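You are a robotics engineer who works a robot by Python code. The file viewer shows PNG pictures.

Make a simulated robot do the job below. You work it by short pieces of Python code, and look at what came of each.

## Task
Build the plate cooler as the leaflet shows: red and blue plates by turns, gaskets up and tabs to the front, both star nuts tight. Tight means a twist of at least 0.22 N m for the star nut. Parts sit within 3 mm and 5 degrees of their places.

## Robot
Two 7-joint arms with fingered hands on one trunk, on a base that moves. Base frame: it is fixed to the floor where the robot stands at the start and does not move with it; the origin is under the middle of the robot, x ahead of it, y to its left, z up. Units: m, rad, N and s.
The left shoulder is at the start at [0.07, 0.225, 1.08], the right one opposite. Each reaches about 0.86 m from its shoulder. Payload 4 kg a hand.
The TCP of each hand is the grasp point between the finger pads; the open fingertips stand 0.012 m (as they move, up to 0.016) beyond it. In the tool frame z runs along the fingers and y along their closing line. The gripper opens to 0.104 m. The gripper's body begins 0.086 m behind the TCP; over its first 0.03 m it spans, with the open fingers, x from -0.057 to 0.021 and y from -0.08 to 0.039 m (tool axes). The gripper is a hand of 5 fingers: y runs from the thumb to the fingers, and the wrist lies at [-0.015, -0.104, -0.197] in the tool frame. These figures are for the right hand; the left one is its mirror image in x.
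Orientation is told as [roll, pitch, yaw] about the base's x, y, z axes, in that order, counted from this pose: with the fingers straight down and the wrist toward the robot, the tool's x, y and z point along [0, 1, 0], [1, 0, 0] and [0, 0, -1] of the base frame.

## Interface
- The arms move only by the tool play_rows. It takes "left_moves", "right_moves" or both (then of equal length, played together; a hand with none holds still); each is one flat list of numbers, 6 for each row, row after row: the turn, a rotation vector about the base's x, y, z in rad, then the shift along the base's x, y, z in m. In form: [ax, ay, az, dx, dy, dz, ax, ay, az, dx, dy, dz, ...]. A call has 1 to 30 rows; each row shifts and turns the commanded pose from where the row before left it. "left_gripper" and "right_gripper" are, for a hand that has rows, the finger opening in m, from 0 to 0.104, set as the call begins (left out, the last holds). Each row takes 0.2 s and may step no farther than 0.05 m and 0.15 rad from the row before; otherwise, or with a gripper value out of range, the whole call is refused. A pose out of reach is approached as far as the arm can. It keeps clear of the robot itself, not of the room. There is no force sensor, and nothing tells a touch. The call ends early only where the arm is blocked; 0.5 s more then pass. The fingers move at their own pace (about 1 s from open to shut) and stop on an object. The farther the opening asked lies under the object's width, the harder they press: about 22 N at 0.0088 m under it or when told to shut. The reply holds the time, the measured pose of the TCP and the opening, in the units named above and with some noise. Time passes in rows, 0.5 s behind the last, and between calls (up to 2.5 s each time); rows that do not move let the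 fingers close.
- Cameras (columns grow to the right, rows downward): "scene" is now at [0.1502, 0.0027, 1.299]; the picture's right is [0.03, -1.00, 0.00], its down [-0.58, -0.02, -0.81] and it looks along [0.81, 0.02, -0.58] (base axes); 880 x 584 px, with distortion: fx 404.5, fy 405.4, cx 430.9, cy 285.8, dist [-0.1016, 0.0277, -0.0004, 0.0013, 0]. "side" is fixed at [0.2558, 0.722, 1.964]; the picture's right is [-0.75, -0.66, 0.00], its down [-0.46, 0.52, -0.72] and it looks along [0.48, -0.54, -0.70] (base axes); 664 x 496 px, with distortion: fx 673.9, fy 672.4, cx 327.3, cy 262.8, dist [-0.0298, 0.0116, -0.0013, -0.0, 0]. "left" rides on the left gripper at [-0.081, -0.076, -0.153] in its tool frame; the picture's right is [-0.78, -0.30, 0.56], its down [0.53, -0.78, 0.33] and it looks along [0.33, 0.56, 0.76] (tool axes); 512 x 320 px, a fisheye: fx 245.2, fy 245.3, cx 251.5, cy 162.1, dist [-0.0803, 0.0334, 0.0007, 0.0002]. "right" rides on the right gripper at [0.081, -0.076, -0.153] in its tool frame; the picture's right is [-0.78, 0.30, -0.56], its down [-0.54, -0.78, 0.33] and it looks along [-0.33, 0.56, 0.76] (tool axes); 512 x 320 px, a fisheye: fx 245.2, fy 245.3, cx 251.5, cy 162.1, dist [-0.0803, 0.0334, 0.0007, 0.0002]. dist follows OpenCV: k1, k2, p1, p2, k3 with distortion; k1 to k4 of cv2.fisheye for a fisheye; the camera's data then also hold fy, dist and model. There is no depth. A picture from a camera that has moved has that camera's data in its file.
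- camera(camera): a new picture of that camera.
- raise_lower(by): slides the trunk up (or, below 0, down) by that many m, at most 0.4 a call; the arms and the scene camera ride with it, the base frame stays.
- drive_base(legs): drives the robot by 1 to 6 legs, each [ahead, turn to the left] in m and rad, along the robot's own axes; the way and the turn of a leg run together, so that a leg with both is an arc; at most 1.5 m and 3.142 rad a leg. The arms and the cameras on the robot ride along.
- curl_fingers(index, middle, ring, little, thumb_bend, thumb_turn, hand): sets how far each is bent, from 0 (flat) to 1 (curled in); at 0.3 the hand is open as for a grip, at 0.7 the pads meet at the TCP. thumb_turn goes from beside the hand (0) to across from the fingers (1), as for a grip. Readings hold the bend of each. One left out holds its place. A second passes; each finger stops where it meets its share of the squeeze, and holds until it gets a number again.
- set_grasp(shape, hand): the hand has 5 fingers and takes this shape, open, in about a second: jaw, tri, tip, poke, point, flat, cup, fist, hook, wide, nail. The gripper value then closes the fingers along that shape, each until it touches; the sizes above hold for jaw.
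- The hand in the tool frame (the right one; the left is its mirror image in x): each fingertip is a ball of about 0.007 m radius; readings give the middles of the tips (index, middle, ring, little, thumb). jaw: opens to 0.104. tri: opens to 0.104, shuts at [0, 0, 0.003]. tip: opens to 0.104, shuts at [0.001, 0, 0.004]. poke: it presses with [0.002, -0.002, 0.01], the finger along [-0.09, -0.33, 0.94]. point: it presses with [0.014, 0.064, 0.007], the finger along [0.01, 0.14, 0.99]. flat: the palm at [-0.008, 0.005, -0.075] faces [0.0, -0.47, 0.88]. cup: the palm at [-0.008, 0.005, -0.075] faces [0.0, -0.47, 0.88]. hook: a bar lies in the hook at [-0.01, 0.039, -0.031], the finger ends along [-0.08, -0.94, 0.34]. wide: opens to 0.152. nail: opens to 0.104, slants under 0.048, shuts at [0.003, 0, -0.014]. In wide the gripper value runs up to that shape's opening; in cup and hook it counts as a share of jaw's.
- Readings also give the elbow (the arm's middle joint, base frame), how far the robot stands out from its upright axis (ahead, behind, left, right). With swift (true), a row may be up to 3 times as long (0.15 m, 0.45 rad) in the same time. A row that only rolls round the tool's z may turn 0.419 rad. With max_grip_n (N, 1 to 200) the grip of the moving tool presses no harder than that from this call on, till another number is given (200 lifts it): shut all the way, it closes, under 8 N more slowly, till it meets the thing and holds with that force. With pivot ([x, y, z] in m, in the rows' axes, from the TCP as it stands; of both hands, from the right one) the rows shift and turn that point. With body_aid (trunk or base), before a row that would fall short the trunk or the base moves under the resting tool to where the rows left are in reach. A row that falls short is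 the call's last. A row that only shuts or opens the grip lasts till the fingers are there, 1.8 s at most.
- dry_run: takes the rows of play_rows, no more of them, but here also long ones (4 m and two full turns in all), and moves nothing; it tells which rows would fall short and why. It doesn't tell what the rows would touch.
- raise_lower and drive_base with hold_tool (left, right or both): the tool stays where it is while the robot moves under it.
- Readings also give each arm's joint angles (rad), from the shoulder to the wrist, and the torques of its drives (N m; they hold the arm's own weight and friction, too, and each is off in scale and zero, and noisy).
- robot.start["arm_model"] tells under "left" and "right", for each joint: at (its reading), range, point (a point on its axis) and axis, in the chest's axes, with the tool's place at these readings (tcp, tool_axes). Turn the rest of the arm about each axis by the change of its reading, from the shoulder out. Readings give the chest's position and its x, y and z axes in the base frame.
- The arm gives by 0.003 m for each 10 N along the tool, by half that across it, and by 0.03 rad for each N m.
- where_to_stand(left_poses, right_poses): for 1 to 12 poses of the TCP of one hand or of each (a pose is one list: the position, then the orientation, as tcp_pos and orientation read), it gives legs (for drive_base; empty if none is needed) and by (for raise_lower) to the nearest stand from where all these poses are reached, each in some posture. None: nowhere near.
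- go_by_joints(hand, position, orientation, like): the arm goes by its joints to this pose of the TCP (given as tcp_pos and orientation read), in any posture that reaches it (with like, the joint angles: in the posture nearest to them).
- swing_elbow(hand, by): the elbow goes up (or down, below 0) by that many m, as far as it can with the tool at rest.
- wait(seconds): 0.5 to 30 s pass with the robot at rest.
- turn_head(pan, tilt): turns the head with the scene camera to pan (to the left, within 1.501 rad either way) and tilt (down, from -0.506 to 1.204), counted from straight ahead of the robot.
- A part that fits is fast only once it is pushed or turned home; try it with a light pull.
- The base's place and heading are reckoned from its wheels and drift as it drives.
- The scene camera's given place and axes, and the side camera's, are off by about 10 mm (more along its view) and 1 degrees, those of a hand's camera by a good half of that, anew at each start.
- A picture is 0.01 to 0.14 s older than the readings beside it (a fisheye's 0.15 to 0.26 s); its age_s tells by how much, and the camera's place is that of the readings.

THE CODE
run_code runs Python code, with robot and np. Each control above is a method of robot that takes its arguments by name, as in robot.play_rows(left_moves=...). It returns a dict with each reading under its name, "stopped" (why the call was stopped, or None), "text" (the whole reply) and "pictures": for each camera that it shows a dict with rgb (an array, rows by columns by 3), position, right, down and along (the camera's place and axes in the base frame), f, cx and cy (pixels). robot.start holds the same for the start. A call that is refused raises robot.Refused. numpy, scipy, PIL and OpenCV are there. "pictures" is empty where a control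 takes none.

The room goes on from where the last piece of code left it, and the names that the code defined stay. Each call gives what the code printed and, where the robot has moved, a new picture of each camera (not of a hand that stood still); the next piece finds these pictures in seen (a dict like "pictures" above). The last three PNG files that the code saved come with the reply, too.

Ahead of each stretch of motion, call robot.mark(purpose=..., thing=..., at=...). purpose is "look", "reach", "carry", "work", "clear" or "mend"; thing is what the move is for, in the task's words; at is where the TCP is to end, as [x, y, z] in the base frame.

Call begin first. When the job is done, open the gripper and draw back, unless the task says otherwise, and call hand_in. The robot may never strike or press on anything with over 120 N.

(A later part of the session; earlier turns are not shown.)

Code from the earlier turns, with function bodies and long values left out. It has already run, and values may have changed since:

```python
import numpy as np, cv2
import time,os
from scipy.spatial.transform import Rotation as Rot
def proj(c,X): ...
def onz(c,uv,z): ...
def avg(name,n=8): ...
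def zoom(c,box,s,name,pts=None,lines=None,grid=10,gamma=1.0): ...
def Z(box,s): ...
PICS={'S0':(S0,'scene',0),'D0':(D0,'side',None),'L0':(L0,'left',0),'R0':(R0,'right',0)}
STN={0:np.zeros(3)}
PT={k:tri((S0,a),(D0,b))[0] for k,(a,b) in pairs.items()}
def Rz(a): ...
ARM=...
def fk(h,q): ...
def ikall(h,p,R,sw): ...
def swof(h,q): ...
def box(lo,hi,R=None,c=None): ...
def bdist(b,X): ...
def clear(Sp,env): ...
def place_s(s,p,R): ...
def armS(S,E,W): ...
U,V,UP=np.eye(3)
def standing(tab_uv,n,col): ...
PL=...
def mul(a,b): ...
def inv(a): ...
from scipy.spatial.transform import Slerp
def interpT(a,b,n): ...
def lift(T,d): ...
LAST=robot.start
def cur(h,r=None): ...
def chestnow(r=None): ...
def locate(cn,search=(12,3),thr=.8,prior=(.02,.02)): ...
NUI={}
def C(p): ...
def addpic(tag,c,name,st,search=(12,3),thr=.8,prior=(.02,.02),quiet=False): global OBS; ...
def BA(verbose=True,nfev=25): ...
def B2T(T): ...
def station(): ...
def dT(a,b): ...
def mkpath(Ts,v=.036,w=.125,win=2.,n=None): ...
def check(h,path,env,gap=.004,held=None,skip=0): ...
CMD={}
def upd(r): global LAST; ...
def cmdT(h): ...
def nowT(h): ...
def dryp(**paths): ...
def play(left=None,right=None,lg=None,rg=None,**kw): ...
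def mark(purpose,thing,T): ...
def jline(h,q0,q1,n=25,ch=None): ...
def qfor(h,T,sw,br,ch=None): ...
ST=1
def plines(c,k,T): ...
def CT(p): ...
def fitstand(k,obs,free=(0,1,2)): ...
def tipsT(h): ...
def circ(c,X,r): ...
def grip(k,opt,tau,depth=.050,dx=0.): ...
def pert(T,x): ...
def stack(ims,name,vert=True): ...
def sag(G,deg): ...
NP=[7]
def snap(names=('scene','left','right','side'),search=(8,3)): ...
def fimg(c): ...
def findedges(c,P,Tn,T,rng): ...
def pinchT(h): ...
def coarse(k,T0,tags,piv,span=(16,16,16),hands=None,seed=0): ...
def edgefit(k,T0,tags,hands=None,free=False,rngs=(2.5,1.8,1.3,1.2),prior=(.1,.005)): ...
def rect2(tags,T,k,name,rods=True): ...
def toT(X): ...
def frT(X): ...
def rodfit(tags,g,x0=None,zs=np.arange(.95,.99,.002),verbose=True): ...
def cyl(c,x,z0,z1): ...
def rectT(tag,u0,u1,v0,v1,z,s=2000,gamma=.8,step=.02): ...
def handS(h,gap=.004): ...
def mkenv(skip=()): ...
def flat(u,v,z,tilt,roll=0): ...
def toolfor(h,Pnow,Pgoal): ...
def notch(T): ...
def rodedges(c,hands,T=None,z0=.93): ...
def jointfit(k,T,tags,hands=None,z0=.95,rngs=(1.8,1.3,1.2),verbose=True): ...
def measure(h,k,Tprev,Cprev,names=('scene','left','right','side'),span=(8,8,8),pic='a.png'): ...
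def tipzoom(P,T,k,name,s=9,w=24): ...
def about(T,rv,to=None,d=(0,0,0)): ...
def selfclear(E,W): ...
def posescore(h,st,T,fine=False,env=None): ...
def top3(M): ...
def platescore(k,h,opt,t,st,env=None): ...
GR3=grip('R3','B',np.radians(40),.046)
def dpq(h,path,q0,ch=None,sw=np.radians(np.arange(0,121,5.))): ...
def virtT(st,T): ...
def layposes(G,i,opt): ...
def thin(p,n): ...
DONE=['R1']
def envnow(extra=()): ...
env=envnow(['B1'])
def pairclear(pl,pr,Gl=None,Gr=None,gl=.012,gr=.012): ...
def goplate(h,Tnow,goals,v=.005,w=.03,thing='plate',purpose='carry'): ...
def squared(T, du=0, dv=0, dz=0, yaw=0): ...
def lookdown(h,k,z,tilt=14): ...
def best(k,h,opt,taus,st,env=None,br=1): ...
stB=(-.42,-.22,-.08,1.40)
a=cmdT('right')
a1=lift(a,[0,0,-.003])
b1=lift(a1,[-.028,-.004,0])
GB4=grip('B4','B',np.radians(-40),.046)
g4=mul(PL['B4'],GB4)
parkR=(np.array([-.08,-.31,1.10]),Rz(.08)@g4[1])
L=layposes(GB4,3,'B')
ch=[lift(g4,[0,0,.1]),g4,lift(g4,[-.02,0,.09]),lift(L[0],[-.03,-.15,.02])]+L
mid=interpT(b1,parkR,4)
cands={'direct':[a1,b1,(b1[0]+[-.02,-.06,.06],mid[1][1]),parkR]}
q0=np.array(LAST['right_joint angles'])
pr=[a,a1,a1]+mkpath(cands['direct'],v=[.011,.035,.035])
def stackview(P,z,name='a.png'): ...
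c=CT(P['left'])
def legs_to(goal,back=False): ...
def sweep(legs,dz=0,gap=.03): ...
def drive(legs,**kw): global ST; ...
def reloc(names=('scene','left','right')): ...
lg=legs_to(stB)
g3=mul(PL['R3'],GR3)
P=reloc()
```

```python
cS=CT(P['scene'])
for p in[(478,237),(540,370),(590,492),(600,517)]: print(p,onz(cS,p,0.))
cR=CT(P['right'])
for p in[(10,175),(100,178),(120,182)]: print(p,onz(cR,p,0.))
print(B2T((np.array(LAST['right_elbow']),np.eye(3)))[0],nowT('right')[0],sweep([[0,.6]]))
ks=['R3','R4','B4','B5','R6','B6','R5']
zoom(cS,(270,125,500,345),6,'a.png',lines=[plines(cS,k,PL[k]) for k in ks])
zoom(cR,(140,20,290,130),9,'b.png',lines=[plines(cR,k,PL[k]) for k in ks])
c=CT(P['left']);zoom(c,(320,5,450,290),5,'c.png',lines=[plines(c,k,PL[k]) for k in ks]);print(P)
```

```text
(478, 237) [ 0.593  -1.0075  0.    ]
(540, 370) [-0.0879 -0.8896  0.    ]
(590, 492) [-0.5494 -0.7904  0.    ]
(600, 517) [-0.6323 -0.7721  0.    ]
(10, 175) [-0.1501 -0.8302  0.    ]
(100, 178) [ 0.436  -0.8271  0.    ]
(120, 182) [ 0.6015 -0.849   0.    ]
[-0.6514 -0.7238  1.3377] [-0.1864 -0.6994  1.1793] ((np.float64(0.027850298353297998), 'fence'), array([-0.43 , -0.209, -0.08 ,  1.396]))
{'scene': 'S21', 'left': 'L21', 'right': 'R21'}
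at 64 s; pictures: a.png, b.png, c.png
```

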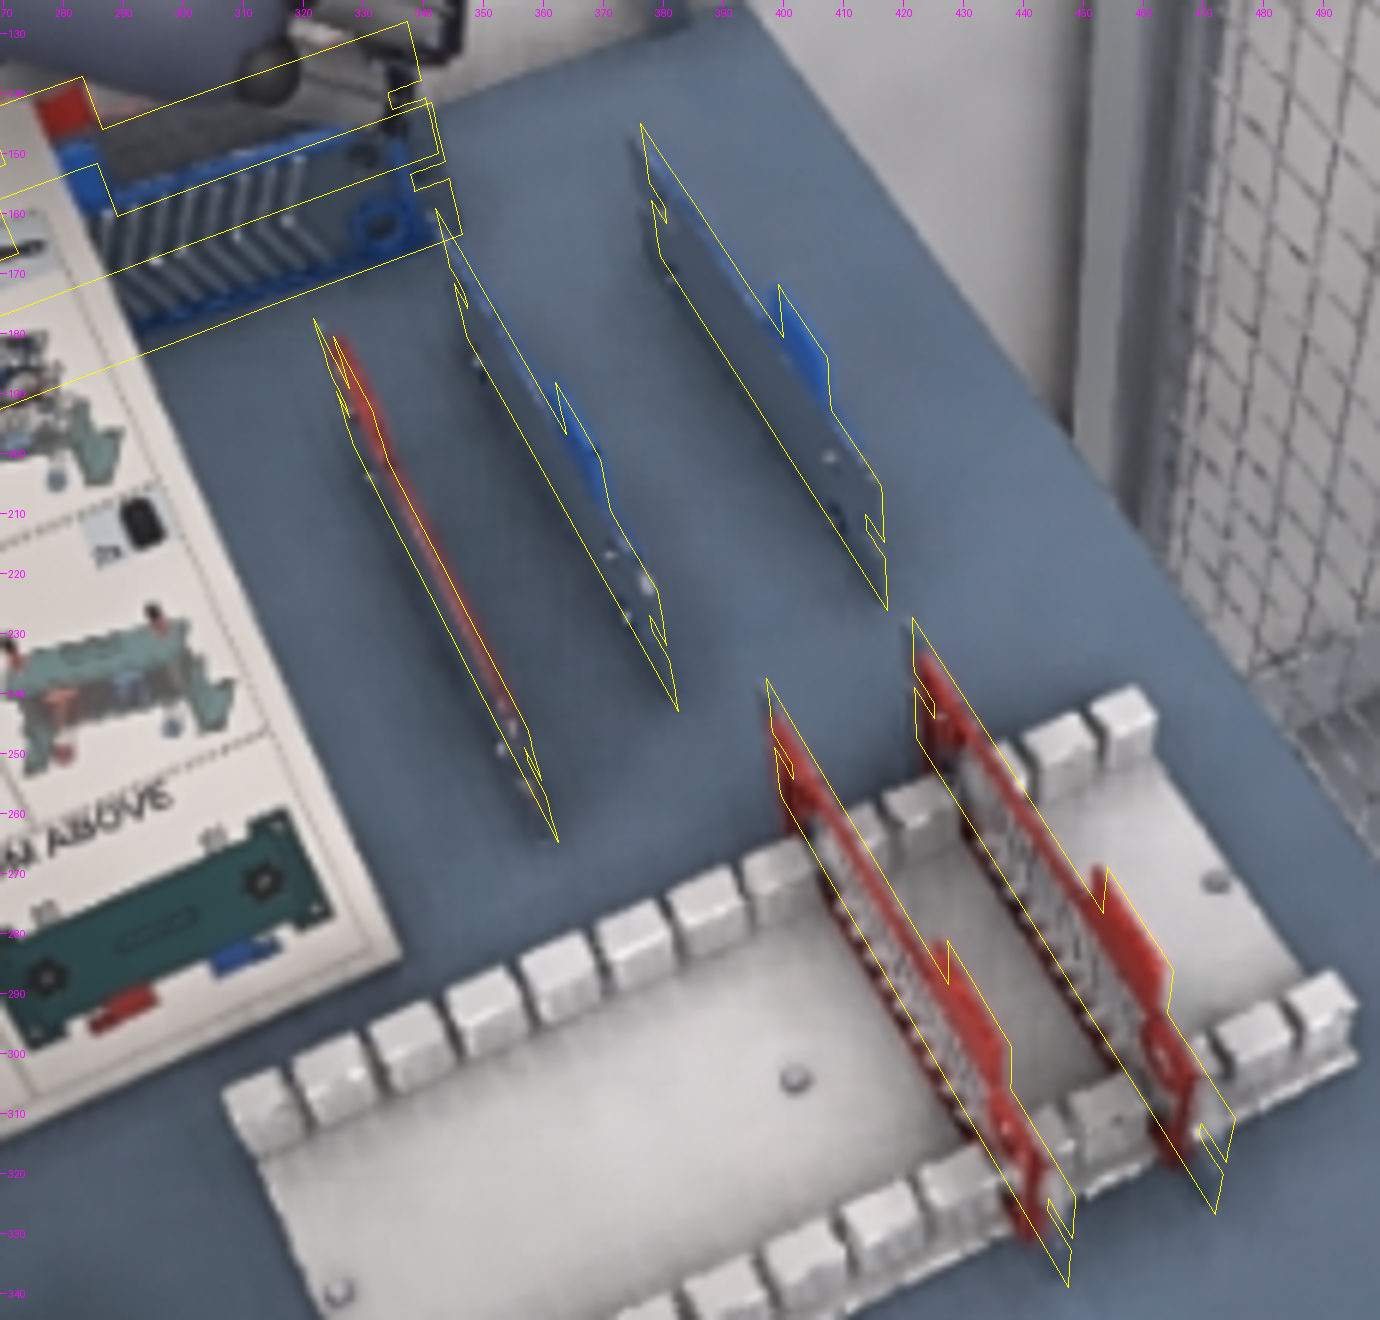

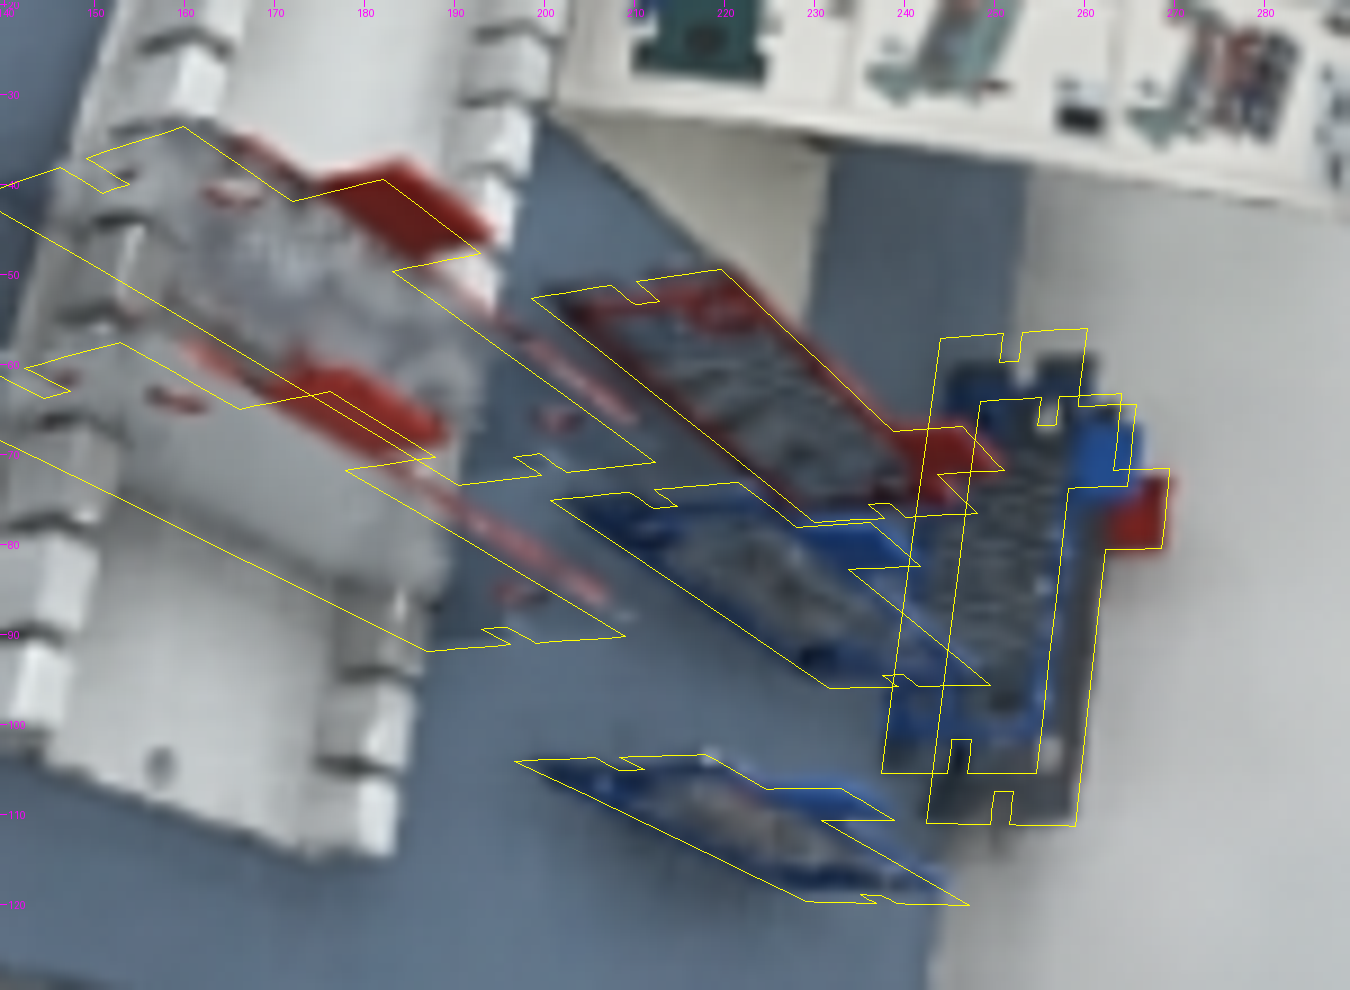

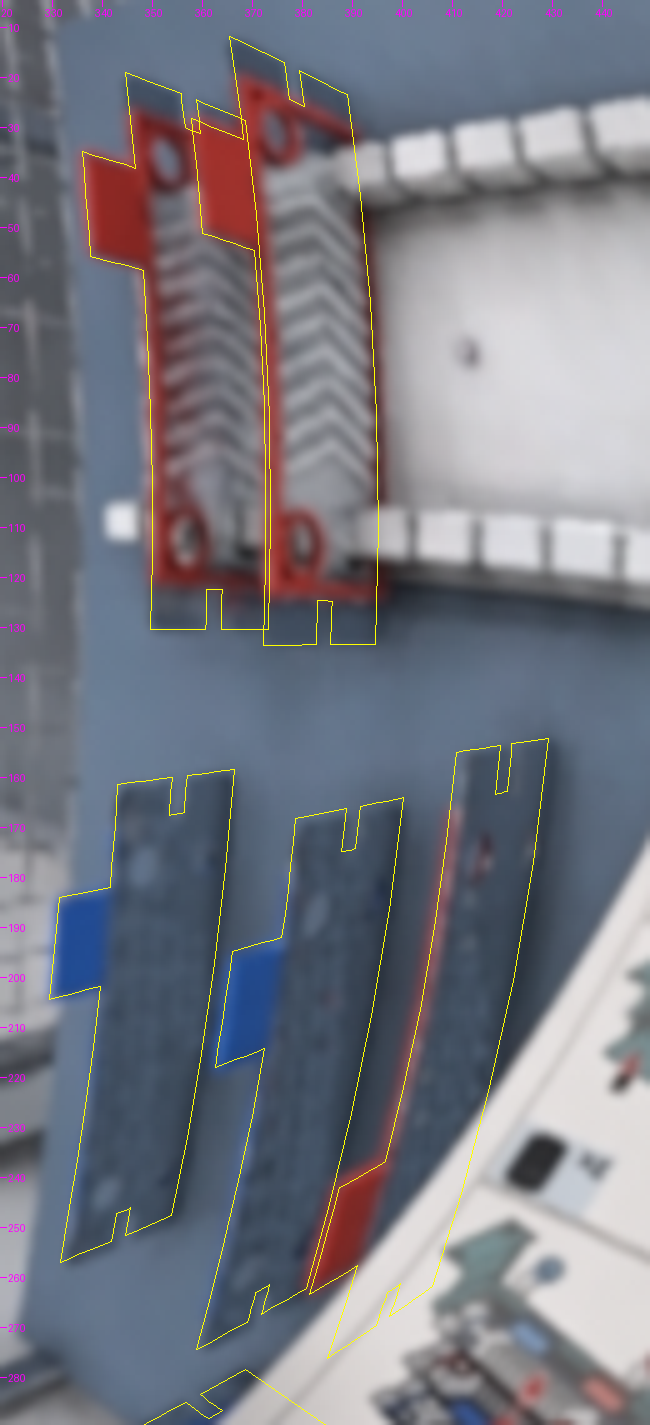

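```python
_mk2=mkenv
def mkenv(skip=()):
    e=_mk2(skip);e['fence']=box([-2,-1,0],[.6,-.825,2.5]);e['fpost']=box([-.69,-.9,0],[-.61,-.795,2.5]);return e
print(onz(cS,(611,517),0.),onz(cS,(611,509),0.),onz(cS,(611,528),0.))
e=envnow();ch=B2T(chestnow());s=station();print(np.degrees(swof('right',LAST['right_joint angles'])))
for sw in(80,70,60,50,40,30):
    q,m=qfor('right',nowT('right'),sw,1);p,R,Pj,_=fk('right',q);Sp=np.r_[armS(Pj[1],Pj[3],Pj[5]),place_s(handS('right'),p,R)]
    print(sw,Pj[3].round(3),m.round(2),[(round(float(c[0]),3),c[1]) for c in[clear(place_s(Sp,ch[0],Rz(s[2]+t)),e) for t in(0,.1,.2,.3,.45,.6)]])
```

```text
[-0.6518 -0.8061  0.    ] [-0.6314 -0.8221  0.    ] [-0.6794 -0.7845  0.    ]
79.21005187225937
80 [ 0.153 -0.541 -0.051] 0.38 [(0.008, 'fpost'), (-0.011, 'fpost'), (0.004, 'fence'), (-0.005, 'fence'), (-0.007, 'fence'), (0.003, 'fence')]
70 [ 0.148 -0.531 -0.097] 0.38 [(0.018, 'fpost'), (0.0, 'fpost'), (0.015, 'fence'), (0.006, 'fence'), (0.003, 'fence'), (0.013, 'fence')]
60 [ 0.147 -0.514 -0.141] 0.38 [(0.032, 'fpost'), (0.017, 'fpost'), (0.031, 'fence'), (0.023, 'fence'), (0.02, 'fence'), (0.03, 'fence')]
50 [ 0.148 -0.49  -0.181] 0.38 [(0.05, 'fpost'), (0.04, 'fpost'), (0.051, 'fence'), (0.044, 'fence'), (0.043, 'fence'), (0.054, 'fence')]
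40 [ 0.153 -0.46  -0.217] 0.38 [(0.061, 'fence'), (0.068, 'fpost'), (0.076, 'fence'), (0.071, 'fence'), (0.072, 'fence'), (0.084, 'fence')]
30 [ 0.16  -0.425 -0.247] 0.38 [(0.061, 'fence'), (0.073, 'fence'), (0.089, 'fence'), (0.101, 'fence'), (0.104, 'fence'), (0.118, 'fence')]
at 64 s; pictures: none, as the robot has not moved
```

```python
mark('mend','right arm clear of the fence',nowT('right'))
r=upd(robot.swing_elbow(hand='right',by=-.17));print(r['right_elbow'],r['right_joint angles']);sw_=sweep([[0,.6]]);print(sw_)
assert sw_[0][0]>.04
mark('reach','red plate in the rack',lift(g3,[0,0,.04]))
drive([[0.,.60]])
P=reloc()
cS=CT(P['scene'])
za=Z((270,125),6);zb=Z((140,20),9);zc=Z((320,5),5)
for k in('R3','R4'): PL[k]=(PL[k][0]+[0,0,.001],PL[k][1])
fitstand('R3',[('R21',(.065,.0615,.0015),zb(404,161)),('R21',(.025,.0615,.0015),zb(496,234)),('S21',(.025,.0615,.0015),za(941,941)),('S21',(.065,.0615,.0015),za(1006,1047)),('L21',(.065,.0615,.0015),zc(193,120)),('L21',(.025,.0615,.0015),zc(202,233)),('R21',(-.088,.035,.0015),zb(636,420))])
fitstand('R4',[('R21',(.065,.0615,.0015),zb(350,368)),('R21',(.025,.0615,.0015),zb(450,428)),('S21',(.025,.0615,.0015),za(1098,868)),('S21',(.065,.0615,.0015),za(1166,968)),('L21',(.065,.0615,.0015),zc(83,152)),('L21',(.025,.0615,.0015),zc(91,256)),('R21',(-.088,.035,.0015),zb(609,598))])
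print(PL['R3'][0],PL['R4'][0])
```

```text
[0.1592, -0.5822, 1.174] [0.279, 0.761, -0.047, 2.129, 1.318, -1.333, -1.306]
((np.float64(0.06700780829728285), 'fence'), array([-0.429, -0.207, -0.08 ,  1.395]))
base shift 47 [-0.0008 -0.0005 -0.002  -0.0005 -0.0006 -0.0001]
S22 47 marks; shift [-0.0008 -0.0005 -0.      0.      0.     -0.0001]
L22 45 marks; shift [-0.002   0.0004 -0.0013 -0.0005  0.0024 -0.0017]
R22 41 marks; shift [-0.0002 -0.002   0.0034 -0.0003 -0.0013 -0.0017]
station [-0.4306 -0.2084 -0.0778  1.3941] [0.0004 0.0015 0.0018] [array([-0.0008, -0.0006, -0.0008,  0.0003, -0.0002, -0.0001]), array([-0.0006,  0.0007, -0.001 , -0.0001,  0.0013, -0.0012]), array([-0.0011, -0.0004,  0.0013, -0.0003, -0.001 , -0.0006])]
R3 [0.0006 0.0024 0.0261] [[-1.5, 1.2], [-0.8, 1.0], [-0.6, 0.1], [-0.2, -0.1], [0.1, -0.3], [1.2, 0.1], [-0.3, 0.2]]
R4 [0.0009 0.0029 0.0214] [[-1.2, 1.4], [-0.6, 1.7], [-0.5, 0.1], [-0.3, 0.4], [0.6, -0.0], [0.9, 0.3], [-0.7, -0.0]]
[ 0.0206 -0.4316  0.887 ] [ 0.0209 -0.4851  0.887 ]
at 68 s; pictures: scene, right, left, side
```

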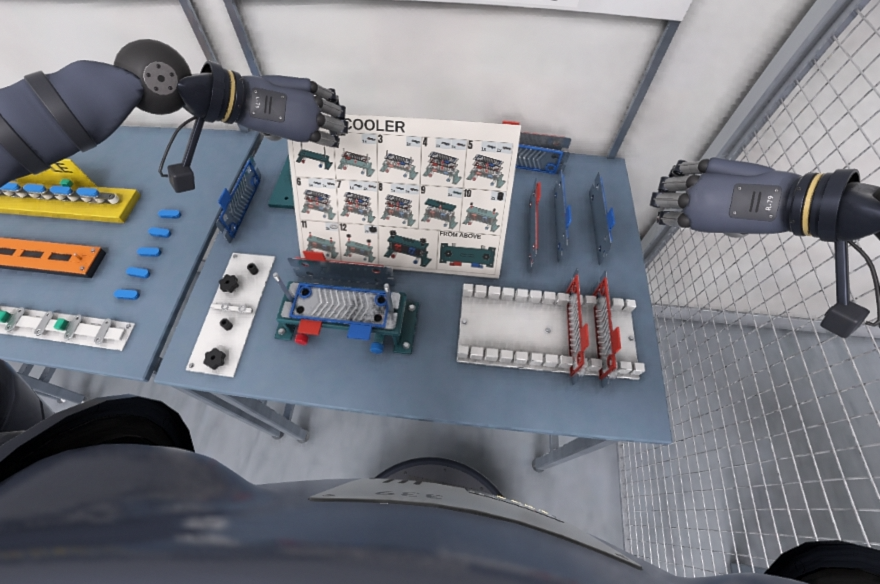

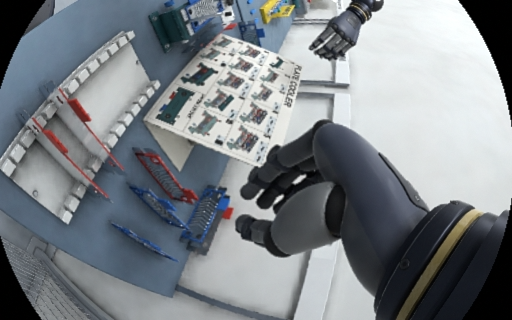

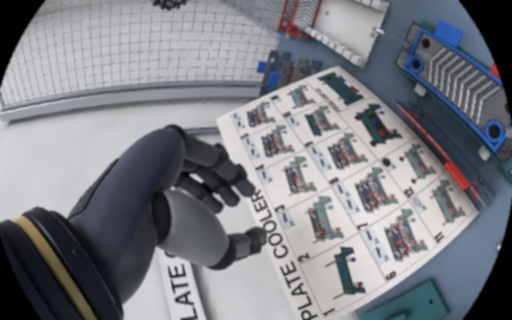

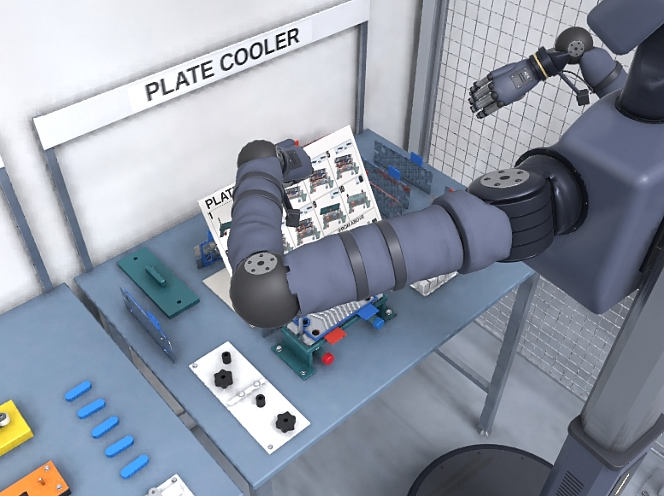

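```python
cS=CT(P['scene']);cR=CT(P['right'])
zoom(cR,(10,80,250,275),6,'a.png',gamma=.8);zoom(cS,(490,110,650,400),5,'b.png',gamma=.8)
zoom(cR,(10,80,250,275),6,'c.png',lines=[plines(cR,k,PL[k]) for k in ks],gamma=.8);print(P)
```

```text
{'scene': 'S22', 'left': 'L22', 'right': 'R22'}
at 68 s; pictures: a.png, b.png, c.png
```

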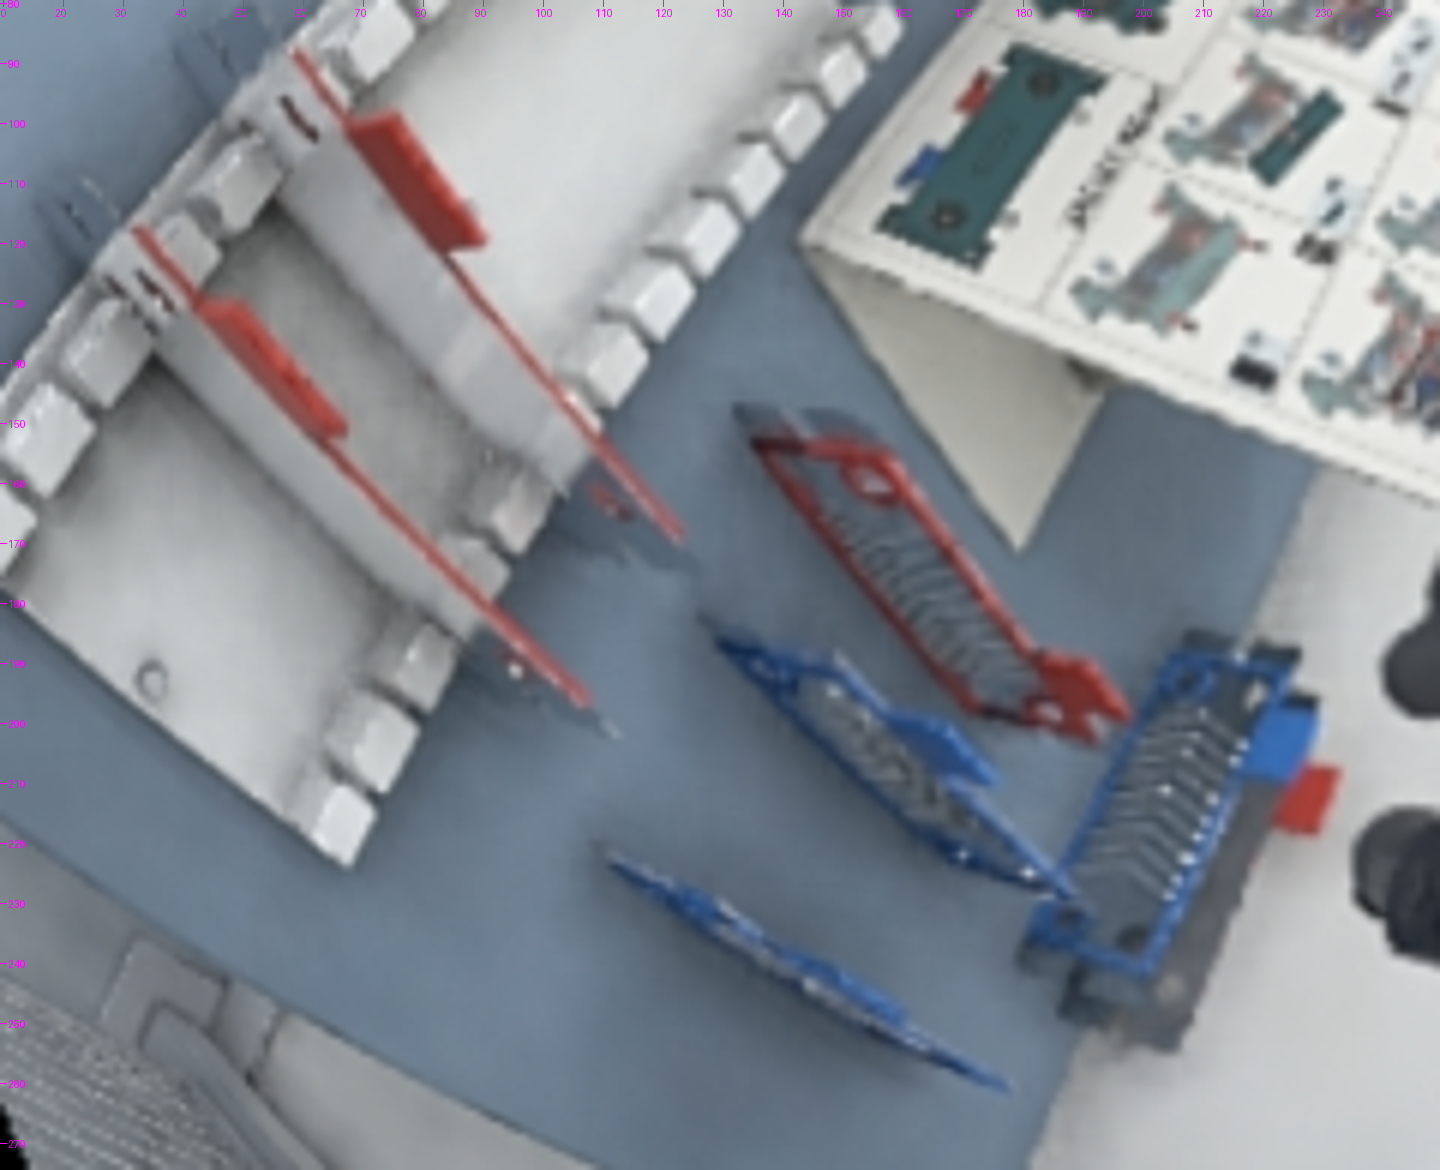

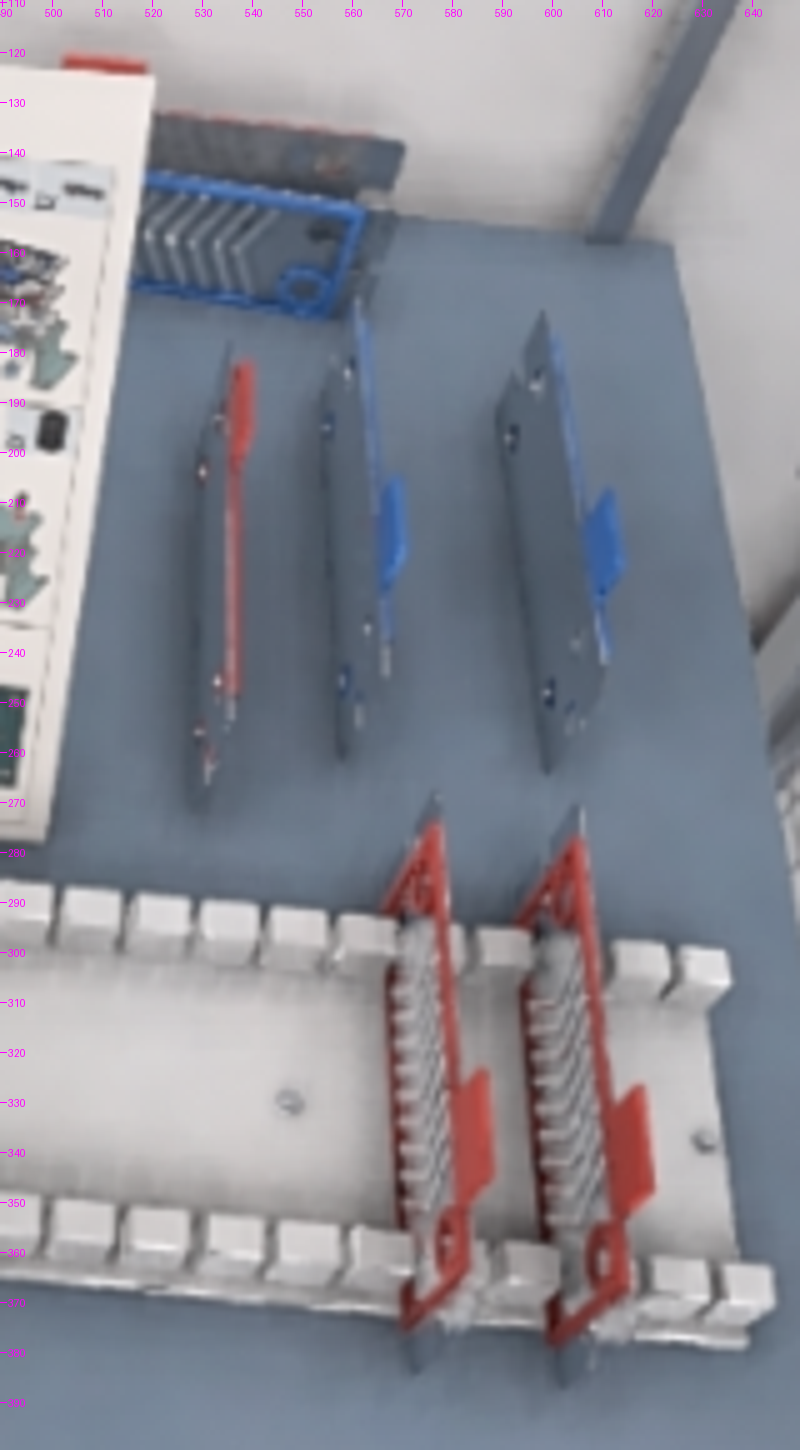

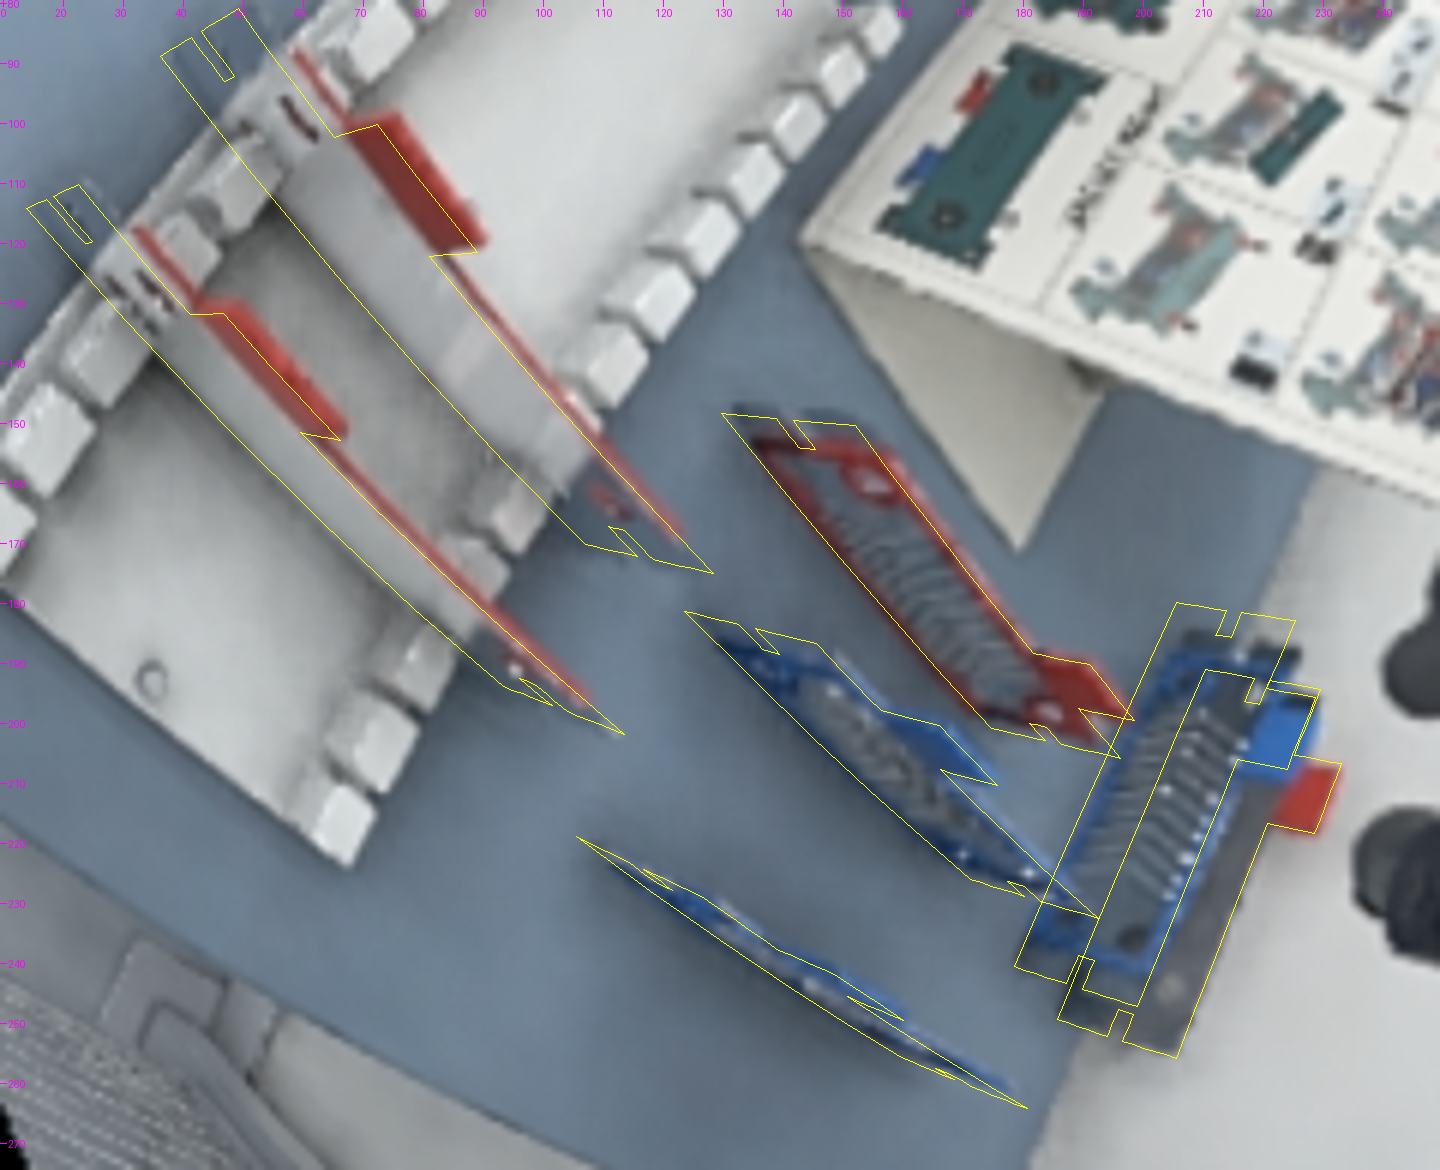

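```python
za=Z((10,80),6);zb=Z((490,110),5);zq=Z((140,20),9)
def tb(k,end,z=.0015): return ((.045 if k[0]=='R' else -.045)+end*.02,.0615,z)
for k,v in(('R3',-.4323),('R4',-.4856)): p,R=standing((-.0243,v),V,'R');PL[k]=(p+[0,0,.005],R)
fitstand('B4',[('R22',tb('B4',-1),za(938,720)),('R22',tb('B4',1),za(998,780)),('S22',tb('B4',1),zb(396,479)),('S22',tb('B4',-1),zb(403,553)),('R22',(-.088,-.035,.002),za(715,638)),('R22',(.088,.035,.002),za(1082,896)),('S22',(-.105,-.035,0),zb(343,758)),('S22',(.105,.035,0),zb(357,298))])
fitstand('B5',[('R22',tb('B5',1),za(908,1017)),('S22',tb('B5',1),zb(610,491)),('S22',tb('B5',-1),zb(623,563)),('R22',(-.088,-.035,.002),za(610,860)),('R22',(.088,.035,.002),za(1010,1088)),('S22',(-.105,-.035,0),zb(548,771)),('S22',(.105,.035,0),zb(542,311))])
fitstand('R6',[('R22',tb('R6',-1),za(1092,660)),('R22',tb('R6',1),za(1134,718)),('S22',tb('R6',1),zb(246,362)),('R22',(-.088,-.035,.002),za(750,440)),('R22',(-.088,.035,.002),za(890,452)),('S22',(.105,.035,0),zb(230,342)),('S22',(-.088,.035,.001),zb(234,695))])
fitstand('B6',[('R22',tb('B6',-1),za(1321,710)),('R22',tb('B6',1),za(1300,775)),('R22',(-.088,-.035,.002),za(1177,655)),('R22',(.088,.035,.002),za(1152,975)),('S22',(.088,.035,.002),zb(364,208)),('S22',(.088,-.035,.002),zb(335,320)),('R21',tb('B6',-1),zq(1142,425))])
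fitstand('R5',[('R22',tb('R5',1),za(1339,769)),('R22',tb('R5',-1),za(1316,835)),('S22',tb('R5',1),zb(65,55)),('S22',tb('R5',-1),zb(148,62)),('S22',(-.105,.035,0),zb(407,142)),('R22',(-.105,.035,0),za(1179,1054))])
for k in ks: print(k,PL[k][0],np.degrees(np.arctan2(PL[k][1][1,2],PL[k][1][0,2])).round(1))
def grip(k,opt,tau,depth=.048,dx=0.):
    s=(.045 if k[0]=='R' else -.045)+dx
    z=np.array([-np.sin(tau),-np.cos(tau),0]);y=np.array([0,0,-1. if opt=='B' else 1.]);R=np.c_[np.cross(y,z),y,z]
    return np.array([s,depth,.0015])-z*.003+y*.001,R
def carrypath(h,k,G,a,zl=.05,via=None,end=None,opt='B'):
    Gs=sag(G,16 if opt=='A' else 3);hv=mul(end,Gs);b=lift(a,[0,0,zl]);mid=interpT(b,hv,9)
    Ts=[a,b]+[(mid[i][0]+np.array(d),mid[i][1]) for i,d in via]+[hv]
    return mkpath(Ts,v=[.017]+[.036]*(len(Ts)-2)),Gs
GR3=grip('R3','B',np.radians(40),.046);g3=mul(PL['R3'],GR3);env=envnow(['R3'])
pre=lift(g3,[-.012,0,.035]);a=cmdT('left')
pl=mkpath([a,lift(g3,[-.04,.06,.13]),pre],v=[.04,.025])
pc,Gs=carrypath('left','R3',GR3,g3,.05,[(3,(-.02,0,.05))],flat(-.01,-.01,1.06,5,5))
print(len(pl),check('left',pl,envnow(),.024),pairclear(pl,[cmdT('right')]*len(pl)),len(pc),check('left',pc,{k:b for k,b in env.items() if k!='rack'},.004,Gs,2),pairclear(pc,[cmdT('right')]*len(pc),Gs))
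d=dryp(left=thin(pl,8)+[g3]+thin(pc,14)+layposes(GR3,2,'B')[1:]);print(d)
assert d.startswith('every')
mark('reach','red plate in the rack',pre);play(left=pl,lg=.024)
def precheck(h,k,name='a.png',others=()):
    P=snap((h,'scene'));ims=[]
    for t,s,w in((P[h],7,60),(P['scene'],9,47)):
        c=CT(t);u=proj(c,PL[k][0]+PL[k][1]@np.array(tb(k,0)))[0].astype(int)
        ims.append(zoom(c,(u[0]-w,u[1]-w,u[0]+w,u[1]+w),s,None,lines=[plines(c,k,(PL[k][0]+PL[k][1][:,2]*.0015,PL[k][1]))]+[circ(c,X,.0065) for X in tipsT(h)],gamma=.75))
    stack(ims,name,False);return P
P=precheck('left','R3')
```

```text
B4 [-0.      0.003   0.0085] [[0.4, 0.5], [0.2, 0.4], [-0.1, -0.2], [-0.1, 0.4], [-0.4, 0.1], [-0.0, 0.4], [-0.7, 2.8], [-0.4, -0.3]]
B5 [0.0008 0.0036 0.0258] [[-0.2, 0.1], [-0.3, -0.5], [-0.1, 0.6], [-0.1, 0.6], [0.3, 0.1], [-0.4, 2.0], [0.1, -1.0]]
R6 [-0.0013  0.0026 -0.0182] [[-0.5, 0.2], [-0.2, 0.2], [-0.0, -0.2], [-0.4, -0.3], [-1.2, 0.1], [-0.3, -1.0], [-0.6, -0.2]]
B6 [ 0.0102 -0.0014 -0.0853] [[0.5, 0.8], [-1.1, 1.3], [-0.5, -1.0], [-0.1, 0.1], [0.2, 0.3], [-1.6, -0.3], [0.4, -0.5]]
R5 [ 0.0033  0.0011 -0.0271] [[1.1, -0.1], [0.5, 0.3], [-0.4, 0.1], [-0.1, 0.5], [0.3, -0.0], [-0.3, 0.4]]
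R3 [ 0.0207 -0.4323  0.887 ] 90.0
R4 [ 0.0207 -0.4856  0.887 ] 90.0
B4 [ 0.2838 -0.415   0.882 ] -89.5
B5 [ 0.2898 -0.5024  0.882 ] -88.5
R6 [ 0.2507 -0.3544  0.882 ] -91.0
B6 [ 0.4562 -0.3344  0.882 ] 175.1
R5 [ 0.5003 -0.3409  0.882 ] -1.6
20 ((np.float64(0.0148), 'R3t', 19), (9, None, 0)) 0.095 23 ((np.float64(0.0247), 'R4t', 3), (np.float64(0.0091), 'rodR', 15)) 0.113
left hand would fall short: row 19, 20 (row 19: joint 4 at its end (1 is at the shoulder); short by 0.056 m and 0.244 rad; another posture of the arm reaches the last pose; with body_aid the robot looks for a place from which the rows are in reach)
Traceback (most recent call last):
  File "code56", line 25, in <module>
    assert d.startswith('every')
           ~~~~~~~~~~~~^^^^^^^^^
AssertionError
at 68 s; pictures: scene, side
```

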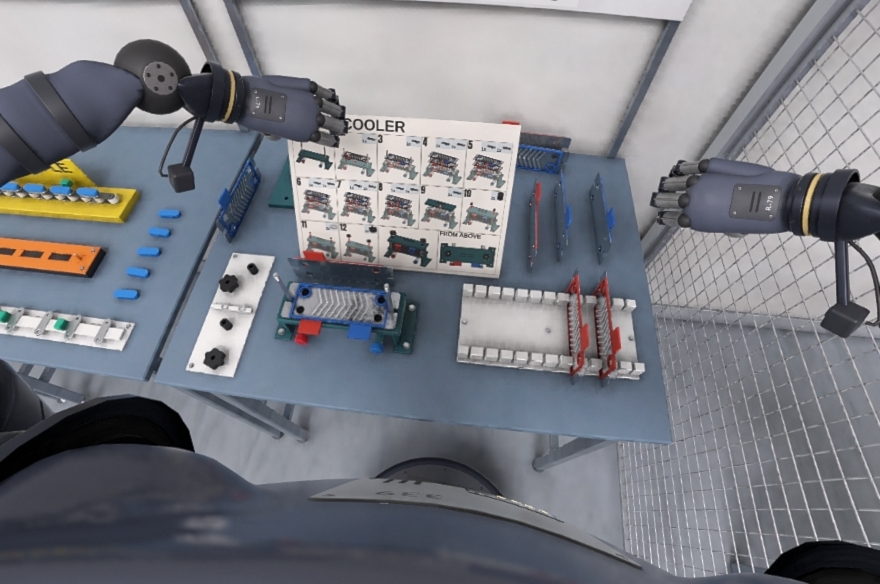

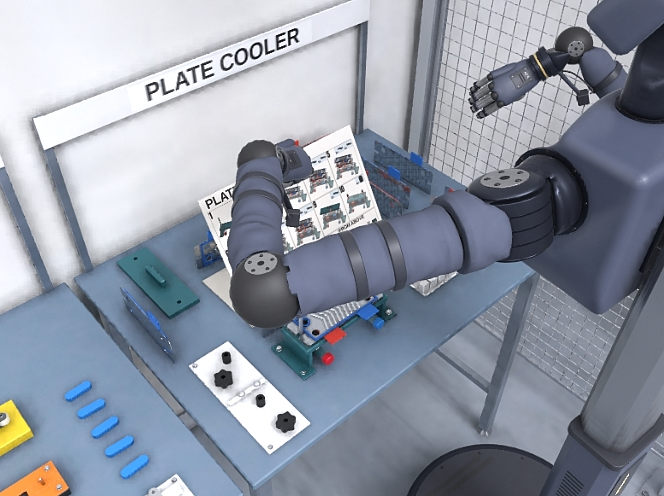

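```python
src=r'''
PS2=np.array([(x,y,0,.002) for x in np.linspace(-.105,.105,15) for y in(-.035,-.012,.012,.035)])
def envarr(env): return np.array([b[0] for b in env.values()]),np.array([b[1] for b in env.values()]),np.array([b[2] for b in env.values()])
def mind(EA,S):   # S[n,m,4] -> [n]
    c,R,hf=EA;lo=S[...,:3].reshape(-1,3).min(0)-.12;hi=S[...,:3].reshape(-1,3).max(0)+.12;ext=np.einsum('bij,bj->bi',abs(R),hf);out=np.full(len(S),.2)
    for i in np.where(((c+ext>lo)&(c-ext<hi)).all(1))[0]: out=np.minimum(out,(bdist((c[i],R[i],hf[i]),S[...,:3])-S[...,3]).min(1))
    return out
def poly(Ts,n):
    du=np.array([max(dT(a,b)[0]/.036,dT(a,b)[1]/.125,1e-3) for a,b in zip(Ts[:-1],Ts[1:])]);t=np.r_[0,np.cumsum(du)];tt=np.linspace(0,t[-1],n)
    P=np.array([T[0] for T in Ts]);return np.c_[[np.interp(tt,t,P[:,d]) for d in range(3)]].T,Slerp(t,Rot.from_matrix([T[1] for T in Ts]))(tt).as_matrix(),t[-1]
SW3=np.radians([20.,35,50,65,80,95])
def plan(h,A,B,env,held=None,gap=.004,br=(1,),nv=2,cp=.035,chd=.03,other=None,ch=None,seed=0,iters=7,N=50,armenv=('leaf','fence','fpost','table','sign'),sw=SW3,sig=(.05,.3),init=None):
    ch=B2T(chestnow()) if ch is None else ch;ci=inv(ch);EA=envarr(env);EB=envarr({k:env[k] for k in armenv});hs=handS(h,gap);ps=None if held is None else place_s(PS2,*inv(held));S0=ARM[h]['pt'][1]
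    base=interpT(A,B,nv+2)[1:-1] if init is None else init;n=22
    def tf(s,P,R): return np.concatenate([np.einsum('nij,mj->nmi',R,s[:,:3])+P[:,None],np.broadcast_to(s[:,3:],(len(P),len(s),1))],-1)
    ends=poly([A,B],2);e_h=mind(EA,tf(hs,*ends[:2]));e_p=None if ps is None else mind(EA,tf(ps,*ends[:2]));ramp=np.linspace(0,1,n)
    def need(c,e): return np.minimum(c,np.minimum(e[0]+ramp*.25,e[1]+(1-ramp)*.25))
    def Tsof(x): return [A]+[pert(b,y) for b,y in zip(base,x.reshape(nv,6))]+[B]
    def cost(x,rep=False):
        Ts=Tsof(x);P,R,L=poly(Ts,n);H=tf(hs,P,R);dh=mind(EA,H);c=L*.12+sum(dT(a,b)[0]*4+dT(a,b)[1]*.6 for a,b in zip(Ts[:-1],Ts[1:]))+400*np.maximum(need(chd,e_h)-dh,0).sum();dp=None
        if ps is not None: Q=tf(ps,P,R);dp=mind(EA,Q);c+=400*np.maximum(need(cp,e_p)-dp,0).sum();H=np.concatenate([H,Q],1)
        do=9
        if other is not None:
            d=(np.linalg.norm(H[::2,::2,None,:3]-other[None,None,:,:3],axis=-1)-H[::2,::2,None,3]-other[:,3]).min((1,2));c+=300*np.maximum(.05-d,0).sum();do=d.min()
        ms=[]
        for p,r in zip(P[::2],R[::2]):
            k=ikall(h,*mul(ci,(p,r)),sw)
            if k is None: ms.append(-.5-10*abs(np.linalg.norm(mul(ci,(p+r@ARM[h]['Wt'],r))[0]-S0)-.44)+2);continue
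            Qs,M,E,W=k;M=np.minimum(M[list(br)].max(0),selfclear(E,W)*8);M=np.minimum(M,(.645-np.linalg.norm(W-S0))*12)
            t=np.linspace(0,1,5)[None,:,None];X=(E[:,None]+(W-E)[:,None]*t)@ch[1].T+ch[0];M=np.minimum(M,mind(EB,np.concatenate([X,np.full(X.shape[:2]+(1,),.055)],-1))*8)
            ms.append(np.sort(M)[-2])
        ms=np.array(ms);c+=12*np.maximum(.25-ms,0).sum()
        if rep: return 'rows %.0f hand %.3f plate %s other %.3f joint %.2f'%(L,dh[1:-1].min(),None if dp is None else dp[1:-1].min().round(3),do,ms.min())
        return c
    rg=np.random.default_rng(seed);mu=np.zeros(6*nv);sd=np.tile([sig[1]]*3+[sig[0]]*3,nv);bx,bc=mu,cost(mu)
    for it in range(iters):
        X=np.r_[[bx],mu+sd*rg.standard_normal((N,6*nv))];cs=np.array([cost(x) for x in X]);o=np.argsort(cs);bx,bc=X[o[0]],cs[o[0]];mu=X[o[:7]].mean(0);sd=.75*X[o[:7]].std(0)+.3*sd
    print('plan',cost(bx,True));return Tsof(bx)
def otherS(h):
    ch=B2T(chestnow());_,_,Pj,_=fk(h,LAST[h+'_joint angles']);w=lambda x:ch[0]+ch[1]@x
    return np.r_[place_s(handS(h,.024),*nowT(h))[::2],armS(w(Pj[1]),w(Pj[3]),w(Pj[5]))]
'''
open('lib7.py','w').write(src);exec(src)
t0=time.time()
Gs=sag(GR3,3);hv=mul(flat(-.005,-.005,1.055,3,4),Gs);e3={k:b for k,b in env.items() if k!='rack'}
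Tc=plan('left',lift(g3,[0,0,.04]),hv,env,Gs,other=otherS('right'));print(time.time()-t0)
pc=mkpath([g3]+Tc,v=[.017]+[.036]*3)
print(len(pc),check('left',pc,e3,.004,Gs,2),dryp(left=thin(pl,8)+[g3]+thin(pc,16)+layposes(GR3,2,'B')[1:]))
print([T[0].round(3) for T in Tc])
```

```text
plan rows 22 hand 0.038 plate 0.029 other 0.101 joint 0.17
21.761496782302856
28 ((np.float64(0.026), 'R4t', 3), (np.float64(0.0278), 'table', 3)) every row is in reach
[array([-0.026, -0.432,  0.975]), array([-0.024, -0.242,  1.094]), array([ 0.032, -0.158,  1.095]), array([-0.053,  0.042,  1.061])]
at 68 s; pictures: scene, side
```

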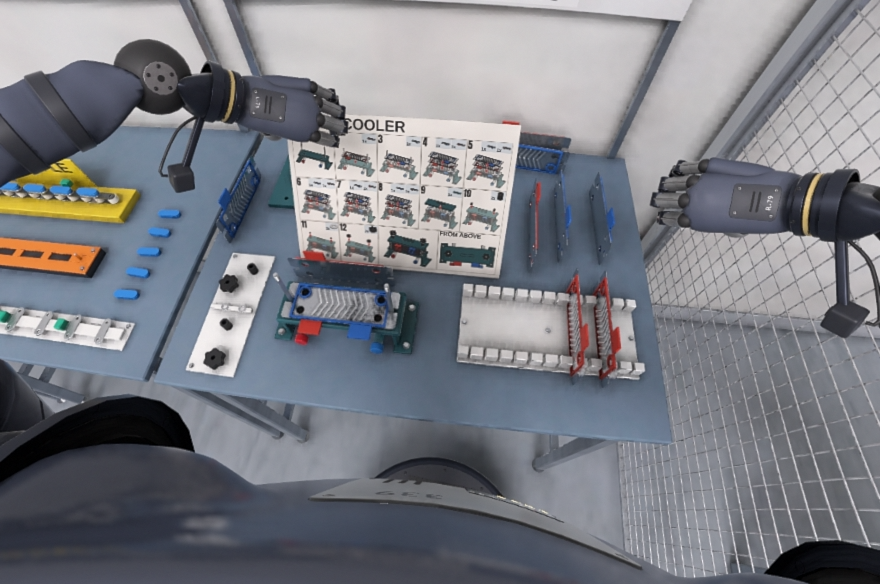

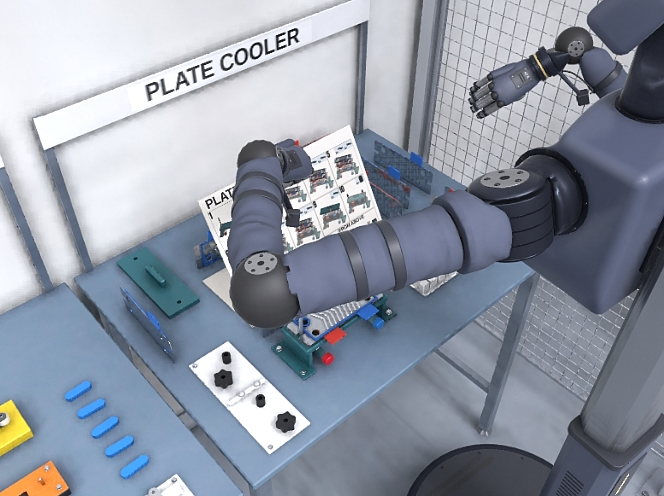

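```python
def precheck(h,k,name='a.png'):
    P=snap((h,'scene'));ims=[]
    for t,s,w in((P[h],7,55),(P['scene'],11,35)):
        c=CT(t);u=proj(c,PL[k][0]+PL[k][1]@np.array(tb(k,0)))[0].astype(int)
        ims.append(zoom(c,(u[0]-w,u[1]-w,u[0]+w,u[1]+w),s,None,lines=[plines(c,k,(PL[k][0]+PL[k][1][:,2]*.0015,PL[k][1]))]+[circ(c,X,.0065) for X in tipsT(h)],gamma=.75))
    stack(ims,name,False);return P
mark('reach','red plate in the rack',pre);play(left=pl,lg=.024)
P=precheck('left','R3')
```

```text
left at [-0.0387 -0.4321  0.9695] err mm [-0.5 -0.3 -0.8] rot [-0.     0.004  0.   ] gap 0.0247 q [0.688, 0.026, -1.571, 1.627, -0.049, -1.005, 0.072] elb [-0.13 -0.02  1.14] t 72.3
L23 0 [0. 0. 0. 0. 0. 0.]
S23 47 [-0.0006 -0.0009 -0.0016  0.0001 -0.0005 -0.0002]
at 72 s; pictures: scene, left, side, a.png
```

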